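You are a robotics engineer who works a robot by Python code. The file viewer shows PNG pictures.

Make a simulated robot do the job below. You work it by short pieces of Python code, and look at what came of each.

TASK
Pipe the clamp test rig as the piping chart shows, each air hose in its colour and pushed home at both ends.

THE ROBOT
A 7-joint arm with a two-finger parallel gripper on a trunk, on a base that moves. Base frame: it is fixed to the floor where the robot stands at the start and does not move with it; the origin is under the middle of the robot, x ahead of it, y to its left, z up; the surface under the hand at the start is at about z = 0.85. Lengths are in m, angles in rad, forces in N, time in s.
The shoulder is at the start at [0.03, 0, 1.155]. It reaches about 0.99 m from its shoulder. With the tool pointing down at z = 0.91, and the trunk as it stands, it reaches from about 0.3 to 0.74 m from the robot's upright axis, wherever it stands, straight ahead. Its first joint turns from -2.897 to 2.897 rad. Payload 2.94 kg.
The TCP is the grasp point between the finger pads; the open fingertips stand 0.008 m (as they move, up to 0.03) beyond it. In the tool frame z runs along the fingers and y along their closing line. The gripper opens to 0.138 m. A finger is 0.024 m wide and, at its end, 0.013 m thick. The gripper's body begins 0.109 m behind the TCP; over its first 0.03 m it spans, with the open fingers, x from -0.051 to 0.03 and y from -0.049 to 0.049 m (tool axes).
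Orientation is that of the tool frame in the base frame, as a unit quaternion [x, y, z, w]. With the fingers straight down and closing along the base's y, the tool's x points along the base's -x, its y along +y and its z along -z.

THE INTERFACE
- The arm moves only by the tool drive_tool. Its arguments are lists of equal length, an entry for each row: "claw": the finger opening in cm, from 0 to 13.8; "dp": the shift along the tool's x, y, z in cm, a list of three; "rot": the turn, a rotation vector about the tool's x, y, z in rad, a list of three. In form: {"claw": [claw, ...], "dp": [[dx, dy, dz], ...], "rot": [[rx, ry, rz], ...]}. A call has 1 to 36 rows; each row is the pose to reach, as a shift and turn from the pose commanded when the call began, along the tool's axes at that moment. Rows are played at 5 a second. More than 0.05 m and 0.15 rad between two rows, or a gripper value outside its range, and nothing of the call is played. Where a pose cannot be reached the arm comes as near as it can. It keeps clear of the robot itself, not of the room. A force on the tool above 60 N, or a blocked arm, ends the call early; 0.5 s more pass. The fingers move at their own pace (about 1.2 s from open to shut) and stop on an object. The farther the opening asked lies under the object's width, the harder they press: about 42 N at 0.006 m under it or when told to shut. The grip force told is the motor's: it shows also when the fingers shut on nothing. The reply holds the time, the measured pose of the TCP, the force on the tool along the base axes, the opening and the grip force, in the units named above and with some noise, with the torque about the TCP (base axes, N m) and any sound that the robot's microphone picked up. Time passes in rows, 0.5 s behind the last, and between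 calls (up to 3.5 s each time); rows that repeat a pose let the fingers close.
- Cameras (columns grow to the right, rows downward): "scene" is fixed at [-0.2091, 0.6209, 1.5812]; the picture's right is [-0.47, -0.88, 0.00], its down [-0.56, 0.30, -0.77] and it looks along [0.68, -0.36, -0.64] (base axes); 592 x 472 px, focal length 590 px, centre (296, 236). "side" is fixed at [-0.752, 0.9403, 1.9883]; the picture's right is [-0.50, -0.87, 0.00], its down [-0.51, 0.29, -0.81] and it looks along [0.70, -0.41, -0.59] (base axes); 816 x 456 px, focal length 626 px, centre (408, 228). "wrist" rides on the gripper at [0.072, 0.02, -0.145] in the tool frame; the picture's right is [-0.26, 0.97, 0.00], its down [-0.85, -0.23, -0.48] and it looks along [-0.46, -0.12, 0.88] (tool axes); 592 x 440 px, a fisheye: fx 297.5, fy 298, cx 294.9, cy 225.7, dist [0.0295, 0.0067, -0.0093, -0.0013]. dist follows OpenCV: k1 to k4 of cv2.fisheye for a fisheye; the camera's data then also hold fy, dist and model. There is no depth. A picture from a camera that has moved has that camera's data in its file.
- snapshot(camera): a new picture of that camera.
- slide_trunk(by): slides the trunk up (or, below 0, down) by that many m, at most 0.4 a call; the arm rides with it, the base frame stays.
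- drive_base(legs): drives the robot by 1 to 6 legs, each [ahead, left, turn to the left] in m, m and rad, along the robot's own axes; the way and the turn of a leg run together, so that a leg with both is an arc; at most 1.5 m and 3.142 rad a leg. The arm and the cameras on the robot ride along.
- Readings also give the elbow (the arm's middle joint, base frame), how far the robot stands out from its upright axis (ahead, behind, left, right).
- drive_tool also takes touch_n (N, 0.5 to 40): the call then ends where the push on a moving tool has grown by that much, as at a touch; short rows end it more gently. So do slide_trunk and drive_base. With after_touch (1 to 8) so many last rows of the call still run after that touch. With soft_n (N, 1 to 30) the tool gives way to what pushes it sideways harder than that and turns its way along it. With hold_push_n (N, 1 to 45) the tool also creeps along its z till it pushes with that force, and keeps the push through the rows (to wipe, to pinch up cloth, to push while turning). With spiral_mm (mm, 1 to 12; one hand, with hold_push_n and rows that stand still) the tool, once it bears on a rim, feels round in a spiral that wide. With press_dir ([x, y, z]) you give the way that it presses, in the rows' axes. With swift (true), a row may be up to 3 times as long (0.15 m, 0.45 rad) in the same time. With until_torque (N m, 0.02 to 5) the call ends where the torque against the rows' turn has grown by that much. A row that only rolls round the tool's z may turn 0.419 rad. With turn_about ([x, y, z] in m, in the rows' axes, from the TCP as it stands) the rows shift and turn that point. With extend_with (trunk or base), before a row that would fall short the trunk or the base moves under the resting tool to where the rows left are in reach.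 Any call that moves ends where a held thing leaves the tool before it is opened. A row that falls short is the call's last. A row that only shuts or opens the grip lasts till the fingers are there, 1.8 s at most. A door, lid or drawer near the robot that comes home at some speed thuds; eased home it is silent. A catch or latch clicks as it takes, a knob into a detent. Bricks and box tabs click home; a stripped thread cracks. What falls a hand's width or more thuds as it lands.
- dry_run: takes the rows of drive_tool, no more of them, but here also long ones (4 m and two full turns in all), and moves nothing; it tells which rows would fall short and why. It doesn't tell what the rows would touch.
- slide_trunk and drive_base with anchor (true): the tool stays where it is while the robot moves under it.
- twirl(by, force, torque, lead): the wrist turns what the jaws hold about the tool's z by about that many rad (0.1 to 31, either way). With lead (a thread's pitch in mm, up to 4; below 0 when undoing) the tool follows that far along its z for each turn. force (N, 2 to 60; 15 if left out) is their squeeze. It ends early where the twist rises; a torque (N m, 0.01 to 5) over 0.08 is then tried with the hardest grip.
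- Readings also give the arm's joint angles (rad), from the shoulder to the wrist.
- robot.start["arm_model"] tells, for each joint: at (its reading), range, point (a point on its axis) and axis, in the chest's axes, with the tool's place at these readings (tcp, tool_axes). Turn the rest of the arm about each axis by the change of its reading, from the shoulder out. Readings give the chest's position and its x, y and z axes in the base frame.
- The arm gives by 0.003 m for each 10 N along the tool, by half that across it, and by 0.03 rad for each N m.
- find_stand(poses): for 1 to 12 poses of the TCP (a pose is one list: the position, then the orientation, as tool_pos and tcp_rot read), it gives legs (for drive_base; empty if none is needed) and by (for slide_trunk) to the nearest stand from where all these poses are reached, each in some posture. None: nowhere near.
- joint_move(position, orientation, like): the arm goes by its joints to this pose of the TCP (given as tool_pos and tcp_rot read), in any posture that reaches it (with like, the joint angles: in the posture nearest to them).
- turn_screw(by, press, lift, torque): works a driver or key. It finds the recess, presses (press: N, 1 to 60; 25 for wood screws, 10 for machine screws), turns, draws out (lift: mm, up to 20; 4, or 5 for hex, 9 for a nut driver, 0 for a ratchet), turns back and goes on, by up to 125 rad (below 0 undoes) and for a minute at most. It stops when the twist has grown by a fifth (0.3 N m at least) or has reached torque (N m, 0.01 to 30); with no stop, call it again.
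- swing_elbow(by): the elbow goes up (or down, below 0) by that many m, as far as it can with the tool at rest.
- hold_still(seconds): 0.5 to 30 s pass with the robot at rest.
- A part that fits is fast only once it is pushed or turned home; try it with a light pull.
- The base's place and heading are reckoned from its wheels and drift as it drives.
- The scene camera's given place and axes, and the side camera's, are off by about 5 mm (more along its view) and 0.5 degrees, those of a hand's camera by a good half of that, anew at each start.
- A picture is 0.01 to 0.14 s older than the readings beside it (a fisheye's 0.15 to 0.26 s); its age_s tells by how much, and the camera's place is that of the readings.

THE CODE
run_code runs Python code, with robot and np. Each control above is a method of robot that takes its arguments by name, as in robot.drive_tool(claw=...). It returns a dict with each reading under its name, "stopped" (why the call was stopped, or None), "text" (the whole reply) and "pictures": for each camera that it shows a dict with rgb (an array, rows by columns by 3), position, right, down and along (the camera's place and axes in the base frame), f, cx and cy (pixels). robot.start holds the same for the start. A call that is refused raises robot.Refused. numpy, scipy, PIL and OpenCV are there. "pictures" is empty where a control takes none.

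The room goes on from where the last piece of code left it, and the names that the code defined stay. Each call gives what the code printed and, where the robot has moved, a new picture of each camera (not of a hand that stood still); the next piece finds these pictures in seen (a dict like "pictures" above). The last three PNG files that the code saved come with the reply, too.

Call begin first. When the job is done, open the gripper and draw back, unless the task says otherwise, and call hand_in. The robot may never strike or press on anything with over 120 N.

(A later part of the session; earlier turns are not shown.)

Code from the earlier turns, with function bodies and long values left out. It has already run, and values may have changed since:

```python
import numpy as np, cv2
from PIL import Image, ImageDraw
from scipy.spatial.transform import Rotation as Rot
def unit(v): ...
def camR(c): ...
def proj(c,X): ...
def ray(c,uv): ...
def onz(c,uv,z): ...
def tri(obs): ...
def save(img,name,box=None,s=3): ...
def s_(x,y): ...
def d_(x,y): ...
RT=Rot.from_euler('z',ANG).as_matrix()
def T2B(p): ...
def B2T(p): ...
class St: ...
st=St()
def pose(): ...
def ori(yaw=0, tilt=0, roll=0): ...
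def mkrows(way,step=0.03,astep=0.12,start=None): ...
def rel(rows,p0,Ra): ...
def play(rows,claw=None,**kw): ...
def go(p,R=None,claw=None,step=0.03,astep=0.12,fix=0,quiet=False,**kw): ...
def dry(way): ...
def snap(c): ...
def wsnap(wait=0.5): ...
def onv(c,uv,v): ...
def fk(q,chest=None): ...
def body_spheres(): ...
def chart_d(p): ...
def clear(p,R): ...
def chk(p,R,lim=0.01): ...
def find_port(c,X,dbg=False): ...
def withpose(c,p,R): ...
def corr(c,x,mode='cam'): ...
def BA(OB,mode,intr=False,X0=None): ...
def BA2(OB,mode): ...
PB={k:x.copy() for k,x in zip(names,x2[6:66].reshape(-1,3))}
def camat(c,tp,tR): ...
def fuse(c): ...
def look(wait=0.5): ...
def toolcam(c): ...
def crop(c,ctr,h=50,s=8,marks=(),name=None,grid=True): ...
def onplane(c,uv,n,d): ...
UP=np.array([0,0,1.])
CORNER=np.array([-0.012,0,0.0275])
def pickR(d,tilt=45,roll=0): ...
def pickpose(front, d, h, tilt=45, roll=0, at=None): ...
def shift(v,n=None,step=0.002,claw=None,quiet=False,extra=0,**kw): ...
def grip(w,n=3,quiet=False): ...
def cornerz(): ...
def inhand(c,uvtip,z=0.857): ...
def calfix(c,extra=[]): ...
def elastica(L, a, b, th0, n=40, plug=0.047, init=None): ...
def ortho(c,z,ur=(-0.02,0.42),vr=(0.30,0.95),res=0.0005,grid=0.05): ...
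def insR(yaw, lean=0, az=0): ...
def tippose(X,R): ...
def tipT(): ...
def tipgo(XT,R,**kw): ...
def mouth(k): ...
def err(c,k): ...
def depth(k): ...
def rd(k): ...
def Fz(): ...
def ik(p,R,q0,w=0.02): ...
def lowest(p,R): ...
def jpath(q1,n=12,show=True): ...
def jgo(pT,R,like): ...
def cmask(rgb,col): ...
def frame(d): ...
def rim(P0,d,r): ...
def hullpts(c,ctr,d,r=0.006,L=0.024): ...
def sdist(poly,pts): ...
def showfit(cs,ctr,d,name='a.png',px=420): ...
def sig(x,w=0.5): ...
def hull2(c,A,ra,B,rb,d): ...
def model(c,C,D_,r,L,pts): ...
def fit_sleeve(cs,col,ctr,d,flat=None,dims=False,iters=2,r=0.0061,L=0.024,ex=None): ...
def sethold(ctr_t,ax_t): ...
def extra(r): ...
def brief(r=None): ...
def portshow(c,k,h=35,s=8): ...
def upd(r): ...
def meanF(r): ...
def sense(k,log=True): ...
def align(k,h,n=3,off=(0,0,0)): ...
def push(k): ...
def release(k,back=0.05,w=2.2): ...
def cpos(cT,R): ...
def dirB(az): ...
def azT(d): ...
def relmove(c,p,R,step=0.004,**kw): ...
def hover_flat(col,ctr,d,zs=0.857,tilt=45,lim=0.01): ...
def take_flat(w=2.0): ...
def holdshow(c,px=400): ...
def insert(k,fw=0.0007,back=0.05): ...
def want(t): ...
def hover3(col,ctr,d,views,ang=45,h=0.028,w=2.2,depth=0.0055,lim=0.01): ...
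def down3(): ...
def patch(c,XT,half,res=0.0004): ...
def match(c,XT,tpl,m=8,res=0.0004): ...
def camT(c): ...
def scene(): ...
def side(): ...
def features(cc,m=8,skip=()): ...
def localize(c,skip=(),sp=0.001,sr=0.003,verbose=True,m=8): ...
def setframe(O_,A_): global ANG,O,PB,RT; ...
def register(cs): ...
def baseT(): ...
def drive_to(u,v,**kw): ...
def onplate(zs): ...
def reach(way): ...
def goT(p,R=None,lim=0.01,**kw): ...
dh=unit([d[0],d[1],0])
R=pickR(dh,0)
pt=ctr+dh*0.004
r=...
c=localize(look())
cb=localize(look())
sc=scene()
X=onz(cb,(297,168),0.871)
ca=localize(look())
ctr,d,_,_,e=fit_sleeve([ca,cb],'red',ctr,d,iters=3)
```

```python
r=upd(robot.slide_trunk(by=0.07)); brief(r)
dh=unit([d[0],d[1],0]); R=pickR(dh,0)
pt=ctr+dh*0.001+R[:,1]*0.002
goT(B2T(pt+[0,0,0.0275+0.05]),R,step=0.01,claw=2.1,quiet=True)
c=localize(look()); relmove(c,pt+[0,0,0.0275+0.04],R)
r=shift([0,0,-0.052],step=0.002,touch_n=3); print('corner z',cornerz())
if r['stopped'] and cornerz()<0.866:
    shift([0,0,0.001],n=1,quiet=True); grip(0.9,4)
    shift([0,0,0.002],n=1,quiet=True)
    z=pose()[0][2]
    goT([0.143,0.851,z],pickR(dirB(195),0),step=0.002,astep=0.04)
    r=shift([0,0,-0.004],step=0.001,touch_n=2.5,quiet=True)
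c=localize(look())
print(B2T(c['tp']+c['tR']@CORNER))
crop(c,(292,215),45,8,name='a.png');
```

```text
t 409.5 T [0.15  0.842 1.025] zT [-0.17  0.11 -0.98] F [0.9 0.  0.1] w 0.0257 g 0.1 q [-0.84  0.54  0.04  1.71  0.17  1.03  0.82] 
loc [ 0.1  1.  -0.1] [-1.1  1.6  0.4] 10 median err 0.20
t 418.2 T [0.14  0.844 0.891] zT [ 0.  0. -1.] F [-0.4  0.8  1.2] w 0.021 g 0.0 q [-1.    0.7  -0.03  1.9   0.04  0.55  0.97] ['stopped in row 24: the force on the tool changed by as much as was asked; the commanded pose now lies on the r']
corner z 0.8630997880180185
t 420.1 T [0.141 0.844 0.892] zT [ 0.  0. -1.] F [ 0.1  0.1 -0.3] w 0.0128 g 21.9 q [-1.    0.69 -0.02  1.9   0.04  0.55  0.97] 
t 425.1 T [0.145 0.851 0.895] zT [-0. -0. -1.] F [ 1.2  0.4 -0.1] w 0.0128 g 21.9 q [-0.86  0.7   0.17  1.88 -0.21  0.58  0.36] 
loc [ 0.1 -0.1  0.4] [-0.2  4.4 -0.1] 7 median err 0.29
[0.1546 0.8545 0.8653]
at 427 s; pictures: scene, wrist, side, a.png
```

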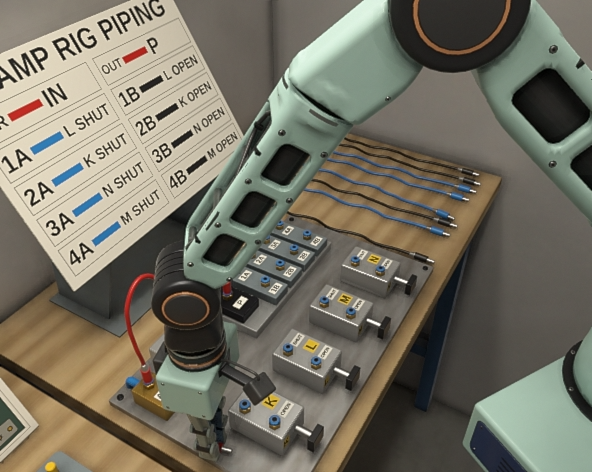

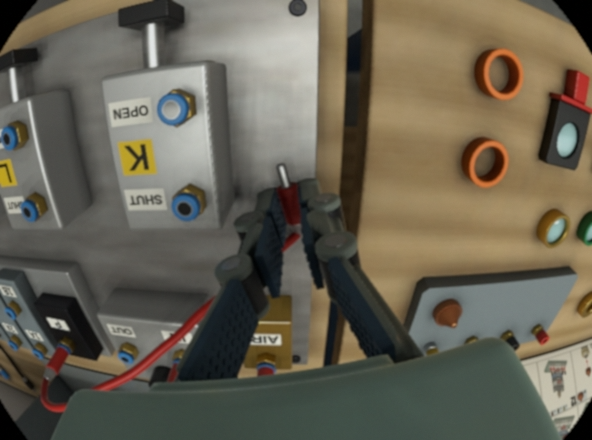

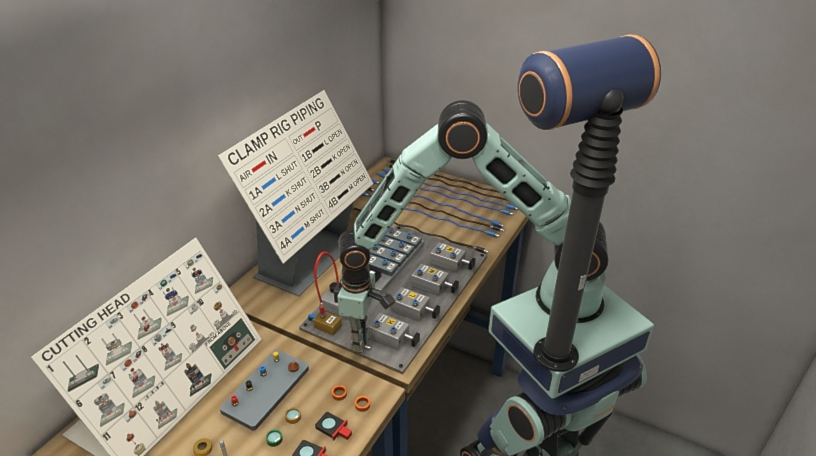

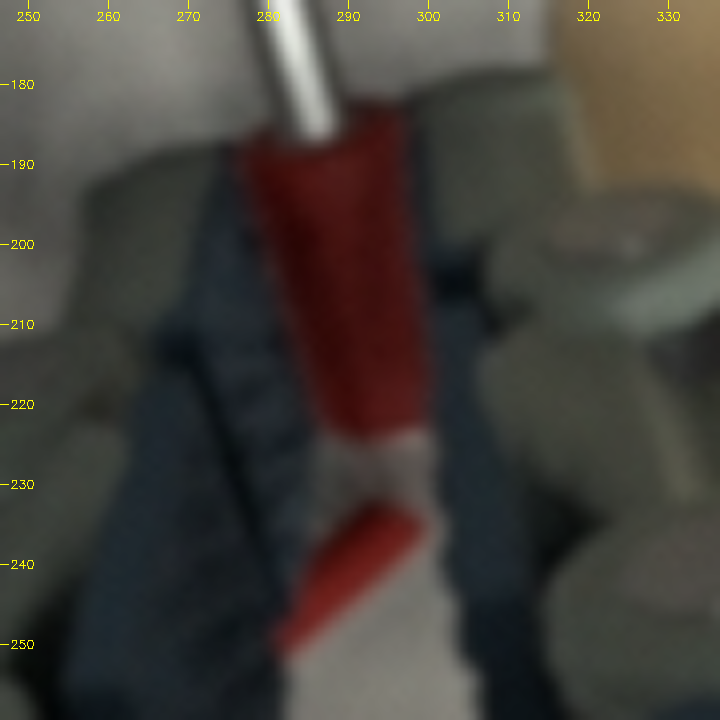

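```python
grip(1.55,3)
dh=dirB(195)
shift(dh*0.008,step=0.002,quiet=True)
c=localize(look(),verbose=False); i1=crop(c,(292,215),45,5)
R1=pickR(dh,45); p1=c['tp']+c['tR']@CORNER-R1@CORNER
print(reach([(p1,R1)]),clear(p1,R1))
rv=Rot.from_matrix(c['tR'].T@R1).as_rotvec(); n=20
r=upd(robot.drive_tool(claw=[st.claw]*n,dp=[[0,0,0]]*n,rot=[list(map(float,rv*i/n)) for i in range(1,n+1)],turn_about=list(map(float,CORNER)),touch_n=6)); brief(r)
c=localize(look()); print(B2T(c['tp']+c['tR']@CORNER))
Image.fromarray(np.hstack([i1,crop(c,(292,215),45,5)])).save('a.png')
```

```text
t 427.6 T [0.143 0.851 0.892] zT [-0. -0. -1.] F [ 0.6 -0.   0.6] w 0.0158 g 0.1 q [-0.86  0.71  0.17  1.88 -0.21  0.57  0.36] 
every row is in reach (np.float64(0.040536981352117474), np.float64(0.1866923964919605))
t 433.8 T [0.159 0.857 0.892] zT [-0.68 -0.18 -0.71] F [-0.3  0.4 -0.2] w 0.0157 g 0.5 q [-0.86  1.36  0.22  0.74 -0.09  1.82  0.2 ] 
loc [ 0.2 -0.6 -0.3] [-3.2  3.7  0.4] 8 median err 0.31
[0.1471 0.8525 0.8646]
at 434 s; pictures: scene, wrist, side, a.png
```

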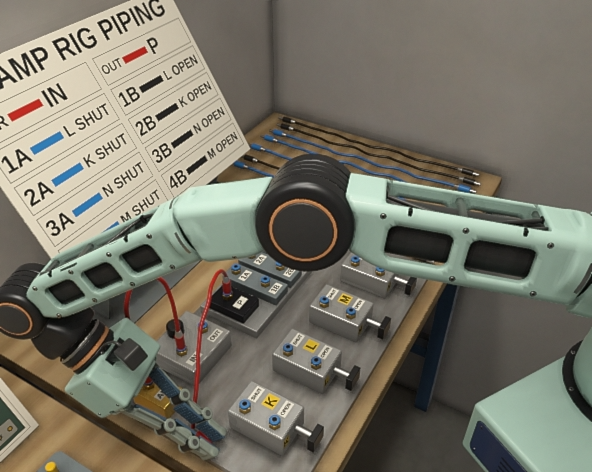

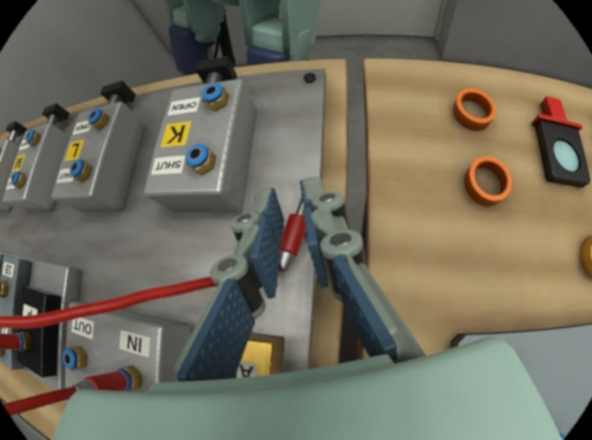

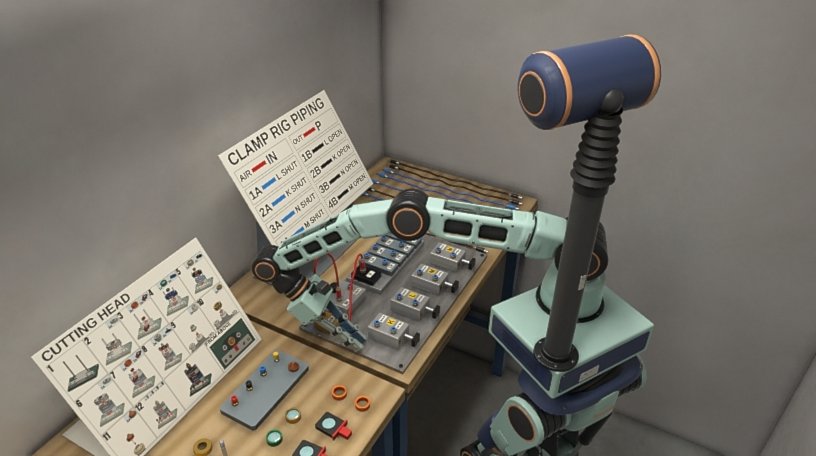

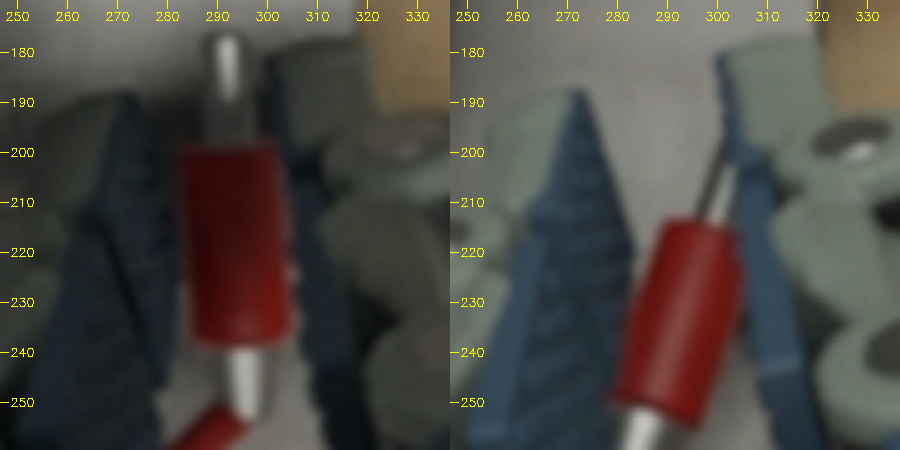

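```python
grip(2.7,3,quiet=True); shift([0,0,0.002],n=1,quiet=True)
c=localize(look(1))
ctr,d,_,_,e=fit_sleeve([c],'red',onz(c,(292,232),0.8685),dirB(168),flat=0.8685,iters=3); print(B2T(ctr),azT(d),e)
i1=showfit([c],ctr,d,None,px=400)
dh=dirB(186); p,R=pickpose(ctr+dh*0.012,dh,-0.003,40,at=0.0155)
relmove(c,p,R,step=0.002)
c=localize(look(1))
ctr,d,_,_,e=fit_sleeve([c],'red',ctr,d,flat=0.8685,iters=3); print(B2T(ctr),azT(d),e,meanF(st.r))
print('in tool',c['tR'].T@(ctr-c['tp']),c['tR'].T@d,'corner',B2T(c['tp']+c['tR']@CORNER))
Image.fromarray(np.hstack([i1,showfit([c],ctr,d,None,px=400)])).save('a.png')
```

```text
loc [ 1.1 -0.2  0.2] [-2.8  2.8  1.2] 8 median err 0.38
[0.16   0.8476 0.8689] 162.1538179614387 0.2010104367315148
loc [ 0.4  0.3 -0.5] [-4.6  4.7  1.6] 6 median err 0.30
[0.1621 0.8466 0.8689] 162.08738754548673 0.19638763576260568 [-1.15  2.03  0.16]
in tool [-0.0086 -0.0013  0.027 ] [0.6995 0.4109 0.5847] corner [0.1642 0.8481 0.8662]
at 440 s; pictures: scene, wrist, side, a.png
```

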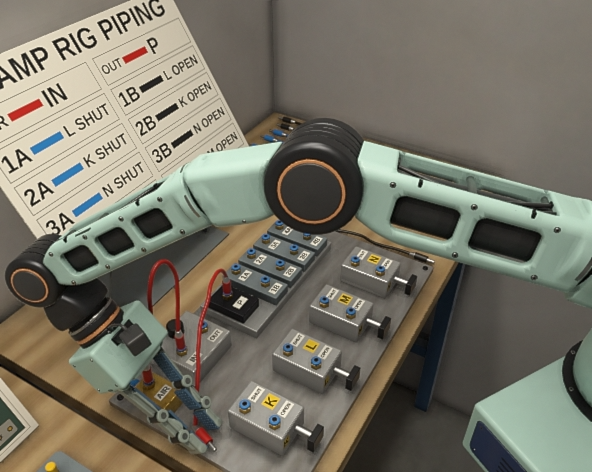

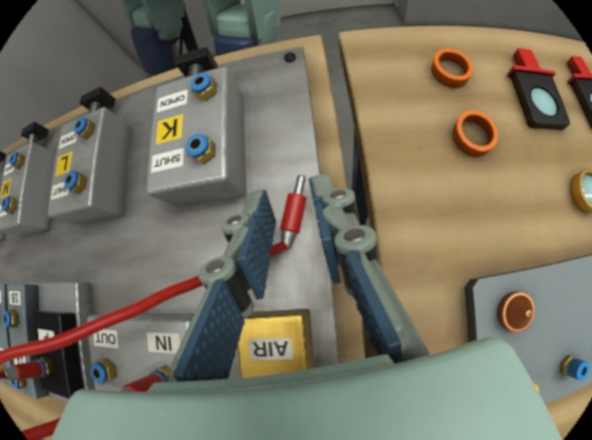

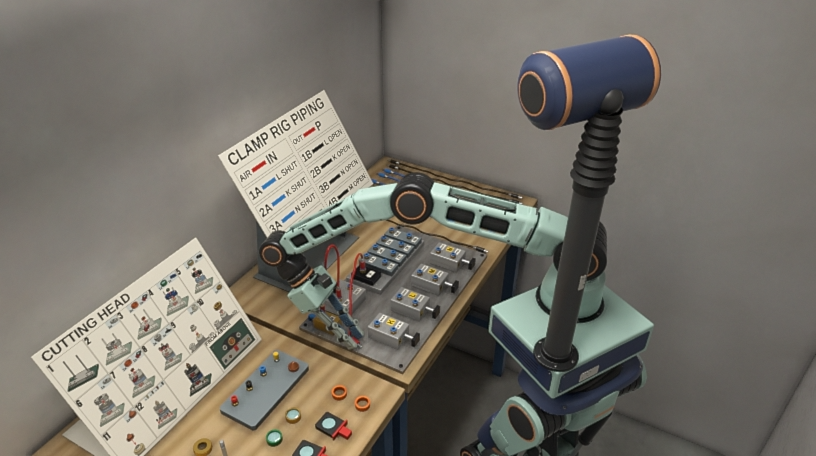

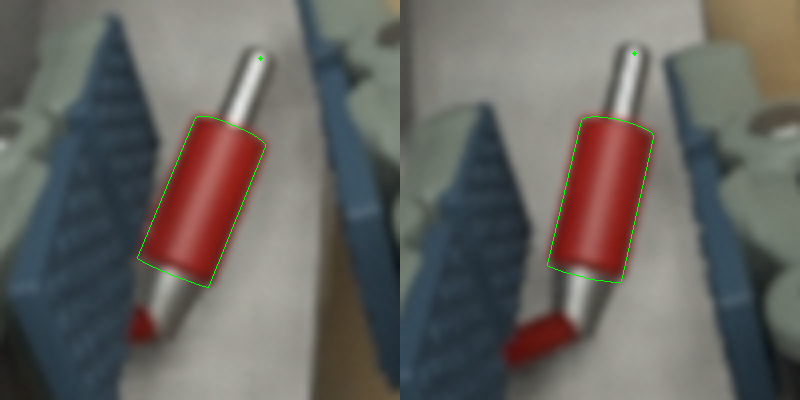

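```python
shift(RT@[0.001,0,-0.0032]+c['tR'][:,1]*-0.0008,n=3,touch_n=4)
for w in (2.1,1.6,1.0): grip(w,2,quiet=True)
grip(0,3)
c=localize(look()); st.cg=c; print(meanF(st.r),B2T(c['tp']+c['tR']@CORNER))
crop(c,(292,215),45,8,name='a.png');
```

```text
t 440.7 T [0.174 0.848 0.893] zT [-0.63 -0.07 -0.77] F [-0.3  1.   1.9] w 0.027 g 0.1 q [-0.8   1.28  0.22  0.86 -0.04  1.68  0.28] 
t 444.3 T [0.173 0.847 0.893] zT [-0.64 -0.07 -0.77] F [-0.4  1.4  2.3] w 0.0129 g 39.7 q [-0.8   1.29  0.22  0.85 -0.03  1.68  0.28] 
loc [ 0.2  0.9 -0.2] [-3.1  4.1 -0.3] 6 median err 0.26
[-0.56  0.79  2.78] [0.1651 0.8473 0.8638]
at 445 s; pictures: scene, wrist, side, a.png
```

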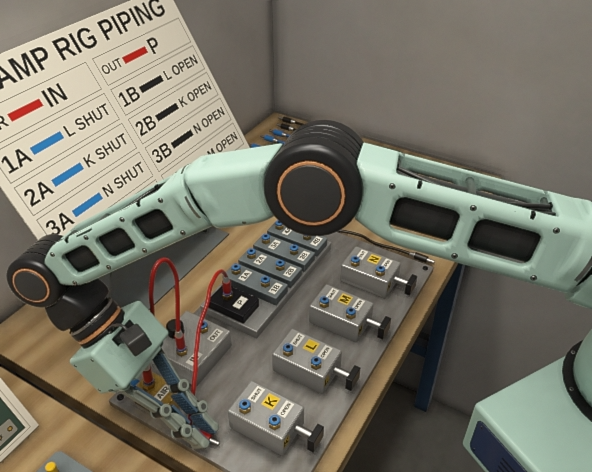

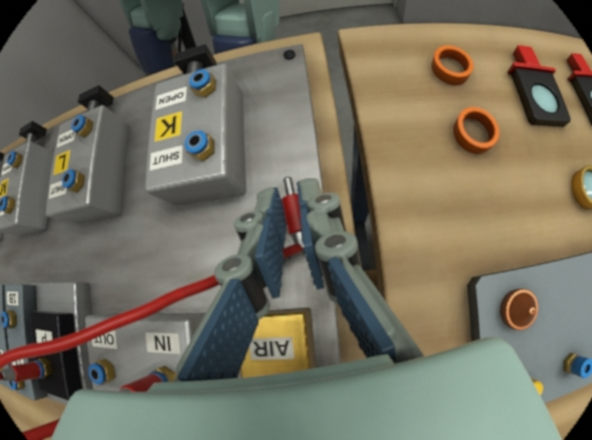

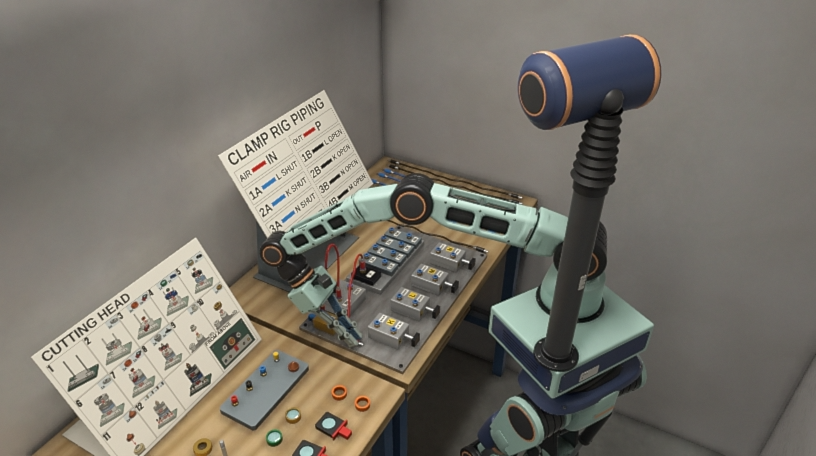

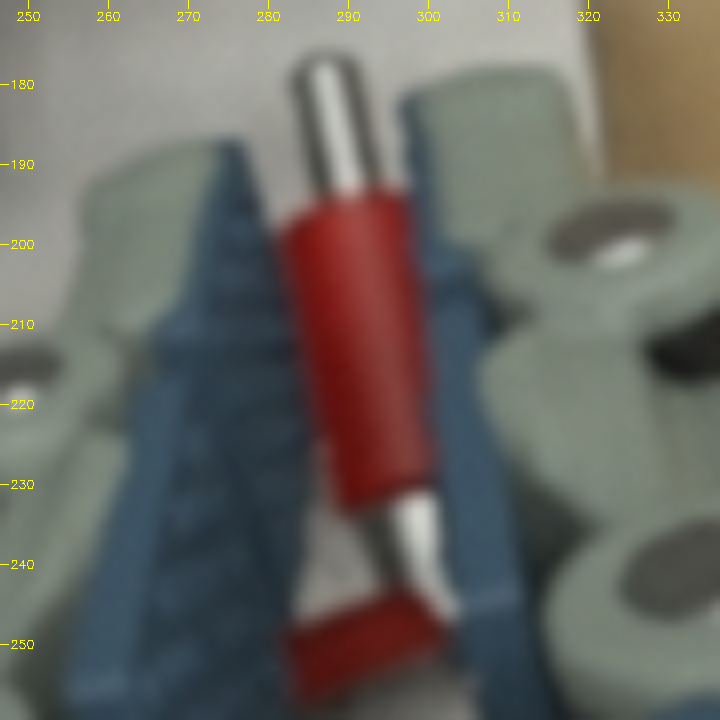

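```python
dh=unit(np.cross(UP,c['tR'][:,1])); tp=onz(c,(287,176),0.8687)
sethold(c['tR'].T@(tp-dh*0.026-c['tp']),c['tR'].T@dh); print(st.ctr,st.ax,st.tip)
goT([0.165,0.845,0.93],ori(6,-20),step=0.005,astep=0.04)
goT([0.17,0.81,0.98],ori(6,10),step=0.008,astep=0.05)
tipgo([0.21,0.74,0.96],insR(8,10,0),step=0.008,astep=0.05)
tipgo(B2T(mouth('OUT'))+[0,0,0.02],insR(10),step=0.006,astep=0.05)
c=localize(look(1)); print(lowest(*pose()))
Image.fromarray(np.hstack([portshow(c,'OUT',50,6),holdshow(c,600)])).save('a.png')
```

```text
[-0.0077  0.0002  0.0242] [0.765 0.    0.644] [0.0126 0.0002 0.0412]
t 447.1 T [0.166 0.847 0.929] zT [-0.34 -0.03 -0.94] F [-0.2  0.1  0.1] w 0.0129 g 39.7 q [-0.78  0.89  0.21  1.42 -0.07  1.18  0.32] 
t 449.8 T [0.169 0.809 0.981] zT [ 0.18  0.02 -0.98] F [-0.2 -0.3 -0.5] w 0.0129 g 39.9 q [-0.81  0.45  0.13  2.01 -0.21  0.52  0.44] 
t 452.3 T [0.194 0.735 0.998] zT [ 0.63  0.1  -0.77] F [ 0.4  0.3 -0.2] w 0.0129 g 40.0 q [-1.19  0.37 -0.48  2.43 -0.33 -0.33  0.48] 
t 454.7 T [0.236 0.712 0.969] zT [ 0.75  0.14 -0.64] F [ 0.4 -1.2  0.1] w 0.0129 g 40.0 q [-1.1   0.61 -0.51  2.41 -0.34 -0.74  0.44] 
loc [-0.6  0.2 -0.6] [-1.7  2.5 -2.2] 9 median err 0.12
0.9396629056064171
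at 456 s; pictures: scene, wrist, side, a.png
```

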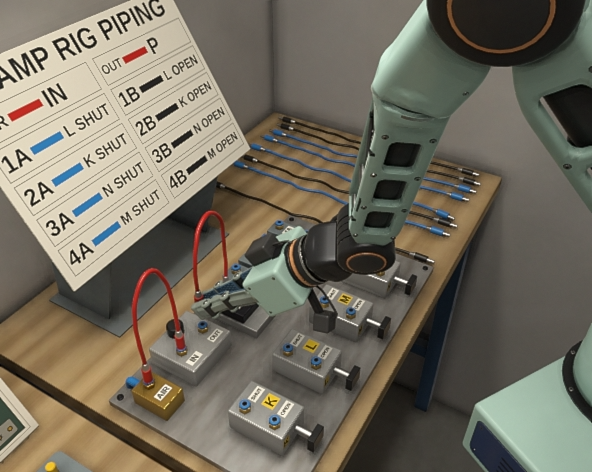

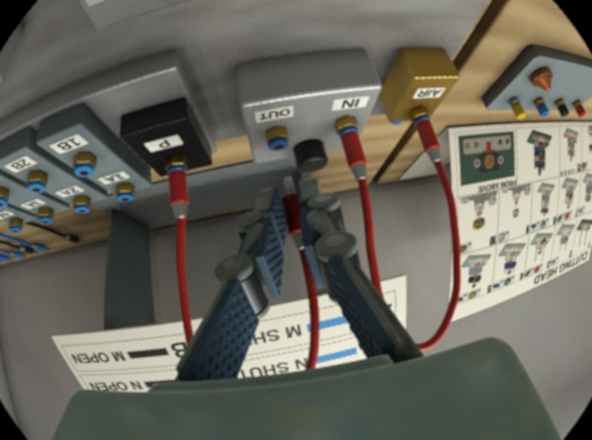

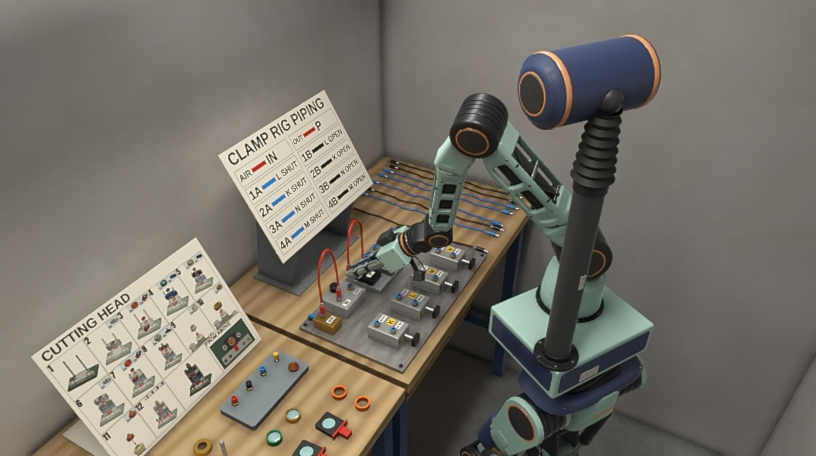

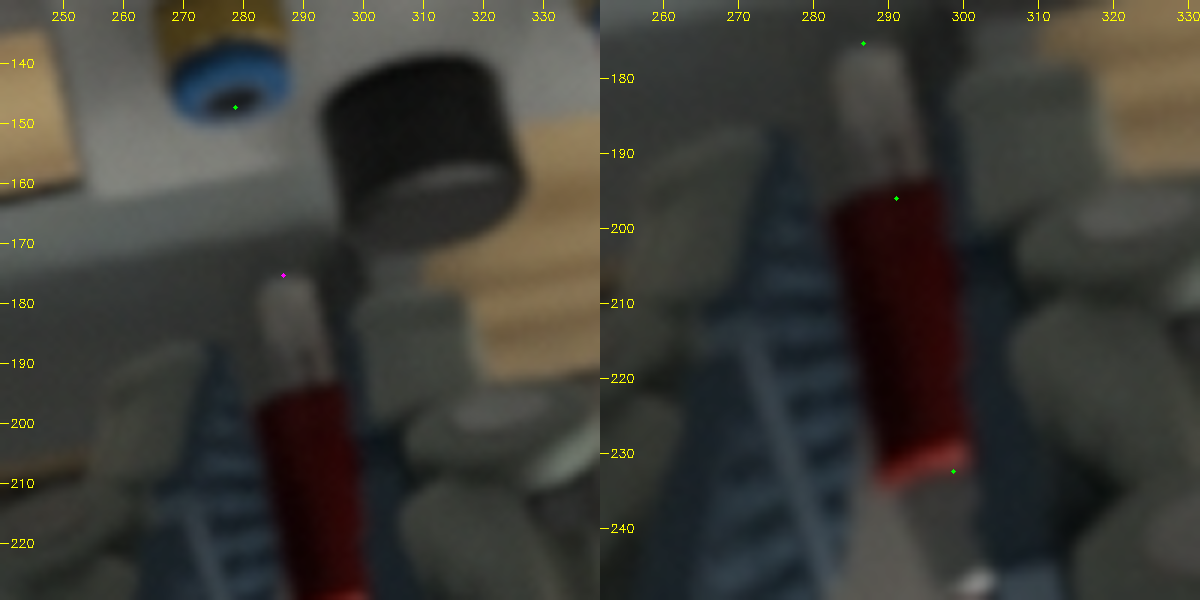

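```python
insert('OUT',fw=0.0)
```

```text
align [-0.9  1.3 16.8] axis [-0.002  0.003 -1.   ] ['3A', '2B', '2A', '1B', '1A', 'lAIR', 'lIN', 'lP', 'l1B']
align [ 0.2  0.6 -0.1] axis [-0.     0.003 -1.   ] ['3A', '2B', '2A', '1B', '1A', 'lAIR', 'lIN', 'lP', 'l1B']
  d(0.4 0.6 -2.6) F(-0.7 0.4 0.6);  d(-1.1 0.2 -2.3) F(-1.8 0.3 3.7);  d(-1.3 0.3 -2.6) F(-1.1 -0.2 3.5);  d(-0.7 0.4 -5.1) F(-2.0 -0.1 4.1);  d(-1.4 -0.1 -6.1) F(-2.4 -0.8 5.3);  d(-1.4 0.1 -8.5) F(-0.1 -0.6 3.8);  d(-1.0 -0.1 -9.4) F(-1.0 -0.9 7.1);  d(-1.6 -0.6 -10.5) F(-1.5 -1.0 9.6);  d(-1.7 0.4 -11.0) F(-0.6 -0.3 11.0);  d(-1.2 -0.2 -10.4) F(-1.4 0.6 14.9);   SOUND 471.8 heard: snap
  d(-0.5 0.0 -15.4) F(-0.5 0.1 13.2);  d(-0.4 -0.8 -15.1) F(-1.5 0.9 15.8);  d(-1.2 0.1 -15.5) F(-2.2 0.6 19.8);  d(-1.3 -0.6 -15.0) F(-2.7 0.1 24.1);
snapped True depth -15.0
  d(-1.7 -0.9 -15.4) F(2.0 1.1 2.2);  d(-0.8 0.7 -15.3) F(3.1 1.0 -1.6);  d(-1.3 -0.2 -15.5) F(4.1 1.5 -5.0);
pull -5.0 depth -15.5 OK
t 483.6 T [0.196 0.705 0.965] zT [ 0.75  0.13 -0.64] F [-0.2  0.2  0.1] w 0.0216 g 0.0 q [-1.13  0.6  -0.54  2.52 -0.3  -0.84  0.4 ]
at 484 s; pictures: scene, wrist, side, a.png
```

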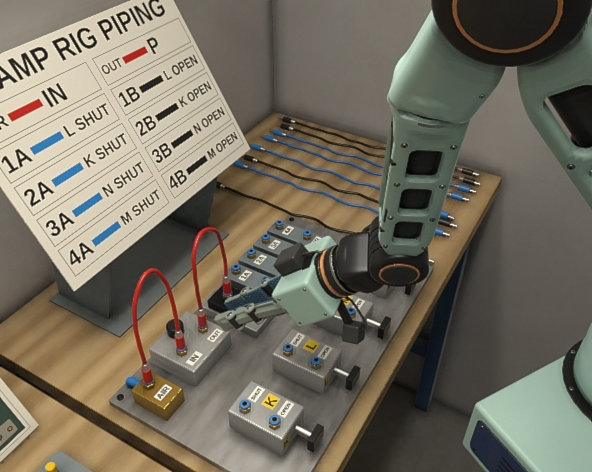

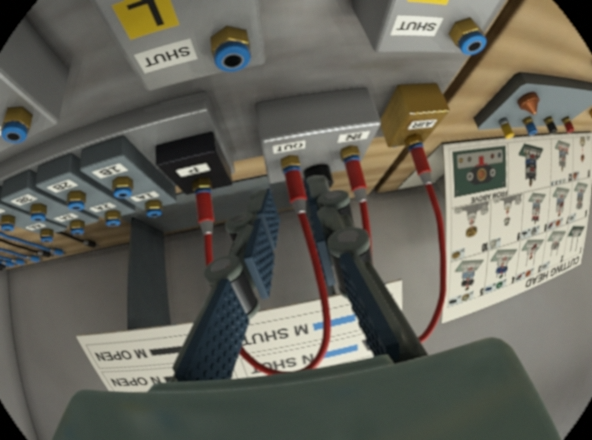

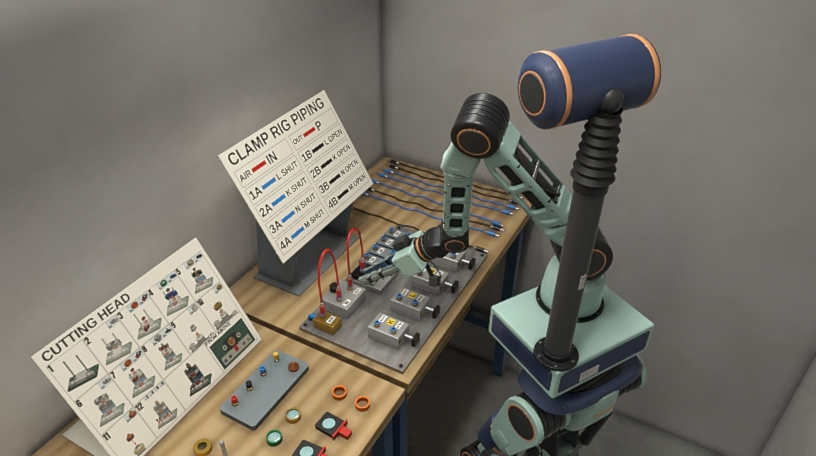

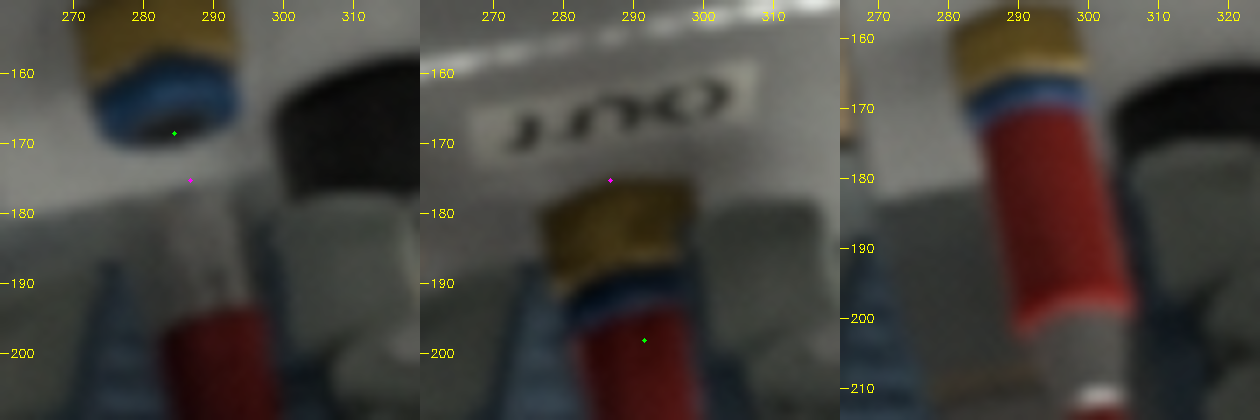

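```python
goT([0.18,0.70,1.03],ori(10,30),step=0.015,astep=0.08)
goT([0.13,0.70,1.10],ori(5,0),step=0.015,astep=0.08)
drive_to(-0.34,0.37)
ca=look(1.0)
goT([0.12,0.55,1.04],ori(0,0),quiet=True); cb=look()
register([ca,cb]); print(baseT())
st.tip=np.array([0.0124,0.0002,0.0432]); st.ax=unit([1,0,1])
for k,y in [('Ls',0),('Lo',0),('Lo',-30),('Ks',0),('Ko',0),('Ko',-30),('Ms',0),('Mo',0),('Ns',0),('No',0),('1A',90)]:
    print(k,y,reach([tippose(PB[k]+[0,0,0.08],insR(y)),tippose(PB[k]-[0,0,0.025],insR(y))])[:150])
for v in (0.26,0.06): print(v,reach([pickpose(T2B([0.03,v,0.857]),dirB(180),0.02),pickpose(T2B([0.03,v,0.857]),dirB(180),-0.008)])[:150])
```

```text
t 486.4 T [0.18  0.7   1.029] zT [ 0.5   0.09 -0.86] F [ 0.6  0.4 -0.3] w 0.0216 g 0.1 q [-0.26  0.22  0.39  2.34 -0.43  0.08  0.33] 
t 488.3 T [0.13  0.699 1.1  ] zT [ 0.   -0.01 -1.  ] F [-0.   0.4 -0.1] w 0.0216 g 0.0 q [-0.11  0.25  0.65  1.95 -0.18  1.01  0.21] 
t 491.4 T [0.094 0.408 1.101] zT [ 0. -0. -1.] F [-0.8  0.5  0.7] w 0.0216 g 0.0 q [-0.11  0.25  0.65  1.95 -0.18  1.01  0.21] 
base (array([-0.3501,  0.3634]), np.float64(-31.180660948669544))
reg 23 [-0.7 -1.2  1.9  0. ] med 0.10
reg 40 [0.  0.  0.1 0. ] med 0.11
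reg 40 [-0. -0. -0.  0.] med 0.11
(array([-0.3495,  0.3647]), np.float64(-31.296981145226777))
Ls 0 every row is in reach
Lo 0 every row is in reach
Lo -30 every row is in reach
Ks 0 every row is in reach
Ko 0 every row is in reach
Ko -30 every row is in reach
Ms 0 every row is in reach
Mo 0 every row is in reach
Ns 0 would fall short: row 1, 2 (row 1: joint 4 at its end (1 is at the shoulder); short by 0.004 m and 0.035 rad; the last pose is in reach with the trunk
No 0 would fall short: row 1, 2 (row 1: joint 4 at its end (1 is at the shoulder); short by 0.022 m and 0.175 rad; the last pose is in reach with the trunk
1A 90 every row is in reach
0.26 every row is in reach
0.06 every row is in reach
at 495 s; pictures: scene, wrist, side
```

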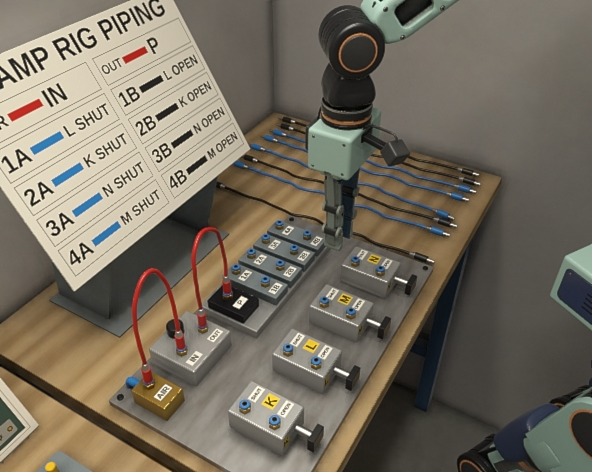

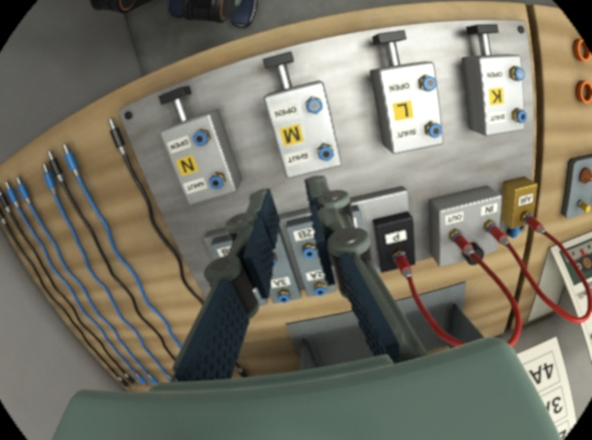

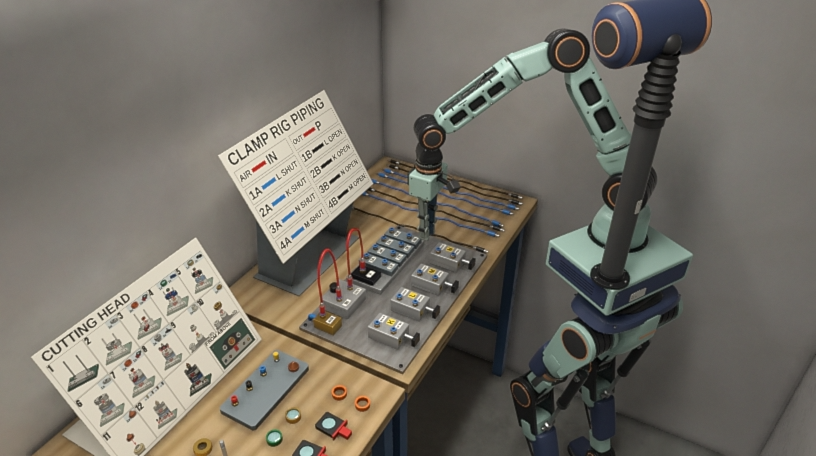

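```python
goT([0.08,0.30,0.98],ori(0,-30),quiet=True)
hover_flat('blue',T2B([0.043,0.261,0.857]),dirB(180))
ok=take_flat(); print(ok)
```

```text
fit [0.0454 0.2613 0.8573] az 179.5 rms 0.08 move [ 3.3  0.3 -3.9]
fit [0.0446 0.2606 0.8573] az -179.8 rms 0.08 move [ 0.  -0.1  0.7]
touch True corner over surface 0.5 mm
in tool [-0.006   0.      0.0247] [0.7074 0.0036 0.7068] rms 0.14
t 507.2 T [0.06  0.263 0.879] zT [-0.71 -0.   -0.71] F [ 1.1 -0.8  0.2] w 0.0128 g 41.5 q [-0.14  1.14  0.39  1.38 -0.41  1.51  0.12] 
True
at 508 s; pictures: scene, wrist, side, a.png
```

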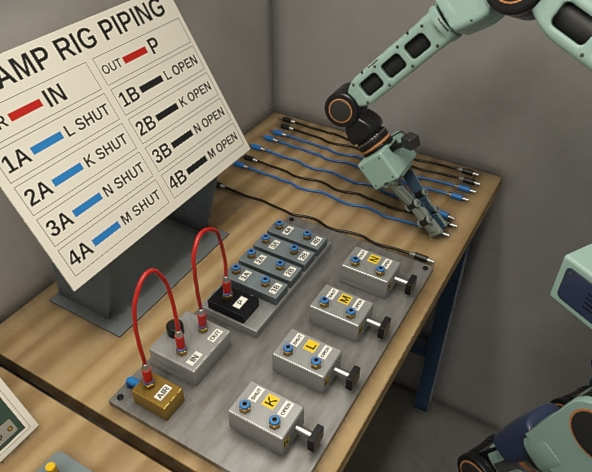

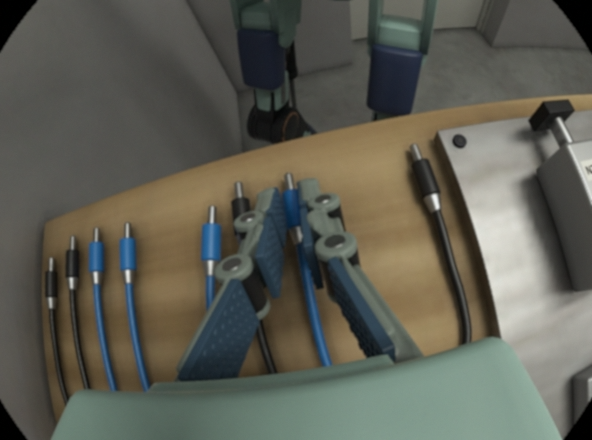

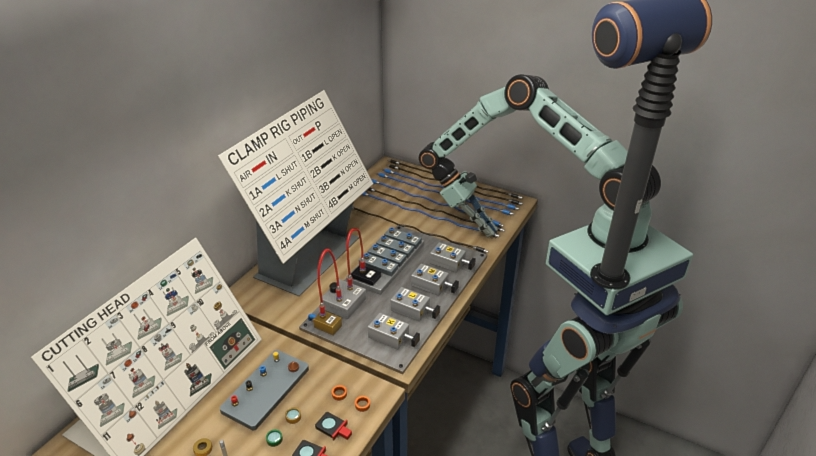

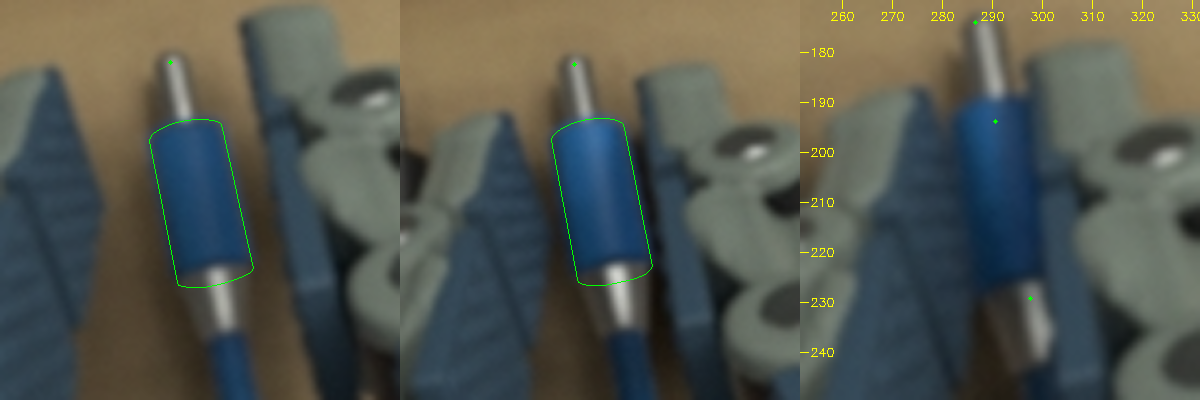

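```python
goT([0.06,0.265,0.93],ori(0,-35),step=0.012,astep=0.06,quiet=True)
goT([0.07,0.28,1.10],ori(0,-5),step=0.015,astep=0.06,quiet=True)
tipgo([0.08,0.31,1.21],insR(-10,35,-10),step=0.012,astep=0.05)
tipgo([0.13,0.44,1.21],insR(-30,30,-60),step=0.008,astep=0.04)
c=look(2.5); sc=scene()
```

```text
t 516.1 T [0.085 0.31  1.254] zT [ 0.18 -0.03 -0.98] F [ 0.3 -0.1 -0.4] w 0.0128 g 41.5 q [ 1.34  0.24  1.98  1.83 -0.28  1.24  0.32] 
t 520.0 T [0.123 0.43  1.255] zT [ 0.4   0.03 -0.92] F [ 0.2 -1.  -1. ] w 0.0128 g 41.5 q [ 1.36  0.2   2.24  1.92 -0.31  0.96  1.06]
at 523 s; pictures: scene, wrist, side
```

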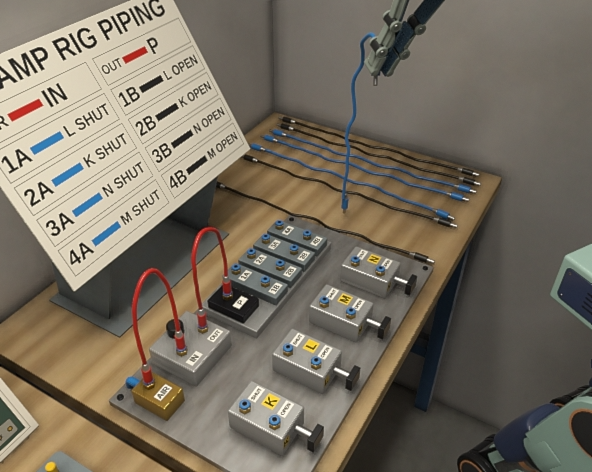

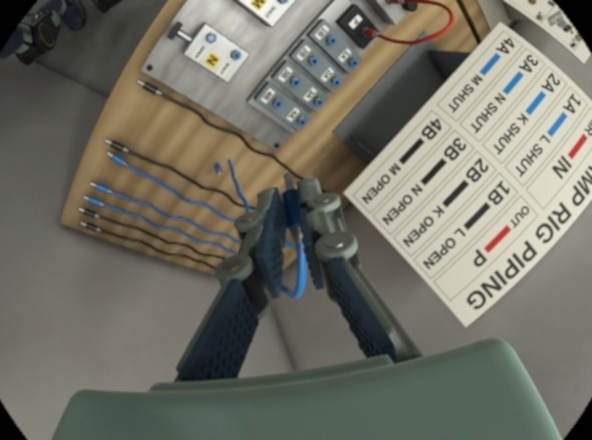

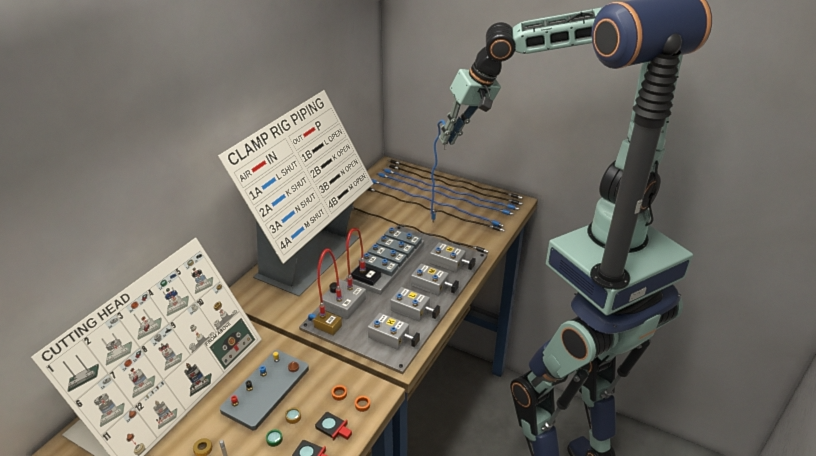

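```python
c=look(6); sc=scene(); print(B2T(st.r['elbow']))
Image.fromarray(np.hstack([crop(c,(225,170),40,6),crop(sc,(345,200),30,8)])).save('a.png')
```

```text
[-0.3107  0.2967  1.5472]
at 532 s; pictures: scene, wrist, side, a.png
```

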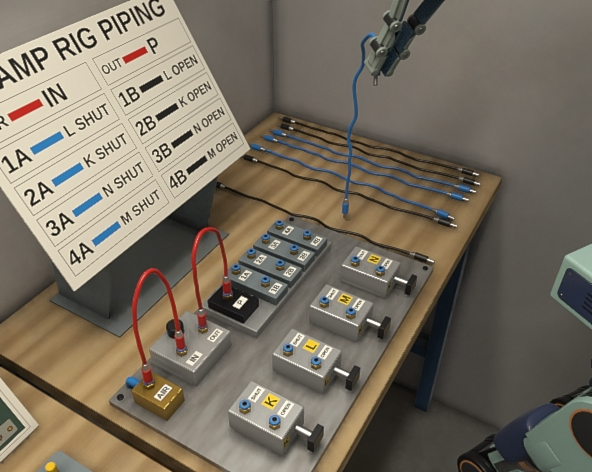

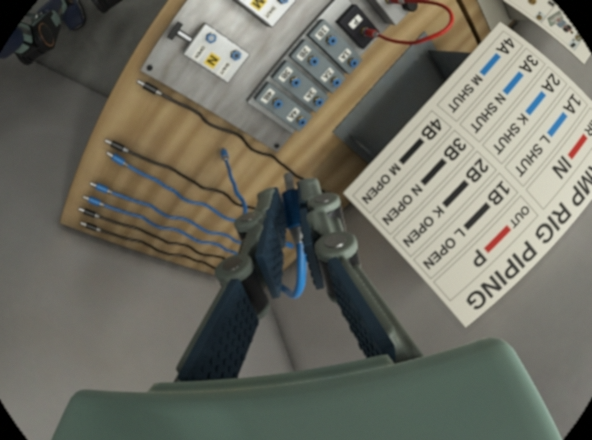

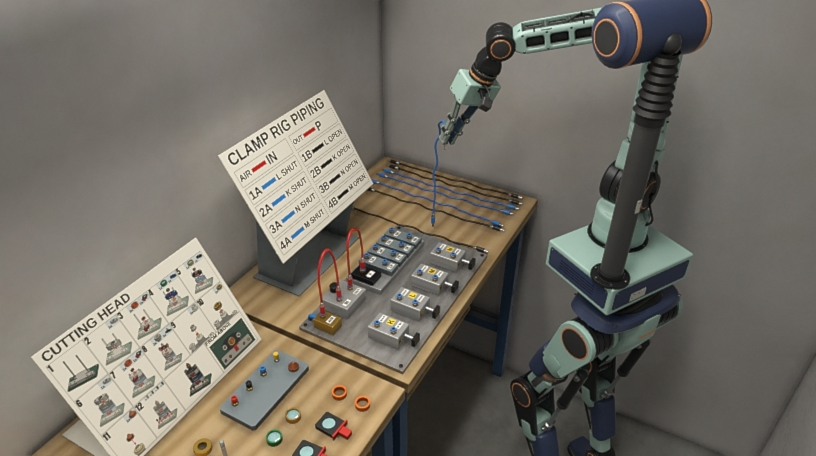

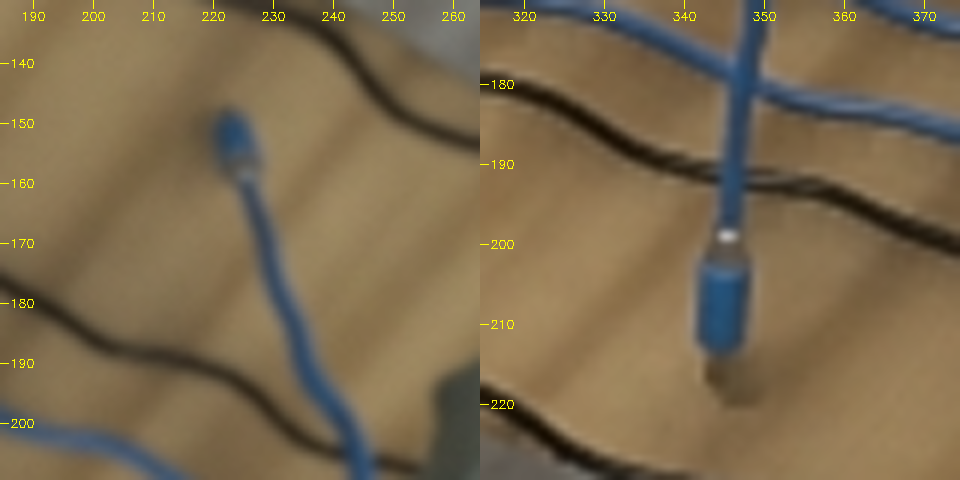

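```python
X,e=tri([(c,(223.7,152.3)),(sc,(344.7,207.7))]); XT=B2T(X); print(XT,e,XT-tipT())
t0=tipT(); R=insR(-30,30,-60)
t1=t0+[0.185-XT[0],0.275-XT[1],0]
tipgo(t1,R,step=0.003,quiet=True); upd(robot.hold_still(seconds=5))
t2=t1+[0,0,0.851+0.026-XT[2]-0.008]
tipgo(t2,R,step=0.004,quiet=True)
tipgo([0.11,0.53,1.10],insR(-25,25,-70),step=0.008,astep=0.04); s1=scene()
tipgo([0.12,0.64,0.99],insR(-15,12,-80),step=0.008,astep=0.04); s2=scene()
tipgo(B2T(mouth('Ls'))+[0,0,0.02],insR(-10),step=0.006,astep=0.04)
c=localize(look(1))
Image.fromarray(np.hstack([s['rgb'][100:400,200:480] for s in (s1,s2)]+[cv2.resize(portshow(c,'Ls',50,6),(300,300))])).save('a.png')
```

```text
[0.2154 0.3183 0.8855] [0.5, 0.5] [ 0.0849 -0.1204 -0.326 ]
t 546.9 T [0.097 0.522 1.142] zT [ 0.52  0.03 -0.85] F [ 0.5 -0.5 -0.2] w 0.0128 g 41.9 q [ 1.09  0.1   2.2   2.25 -0.66  0.55  1.61] 
t 552.3 T [0.101 0.637 1.032] zT [ 0.65 -0.04 -0.76] F [ 0.1  0.1 -0.4] w 0.0128 g 41.5 q [-0.61  0.59  0.97  2.2  -1.65  0.99  2.51] 
t 555.6 T [0.102 0.693 0.974] zT [ 0.7  -0.12 -0.71] F [ 0.3 -0.1  0.4] w 0.0128 g 41.8 q [-0.91  0.84  0.81  2.01 -1.73  1.22  2.42] 
loc [-0.4 -0.6 -0.2] [-0.8  0.1  0.1] 11 median err 0.25
at 557 s; pictures: scene, wrist, side, a.png
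```

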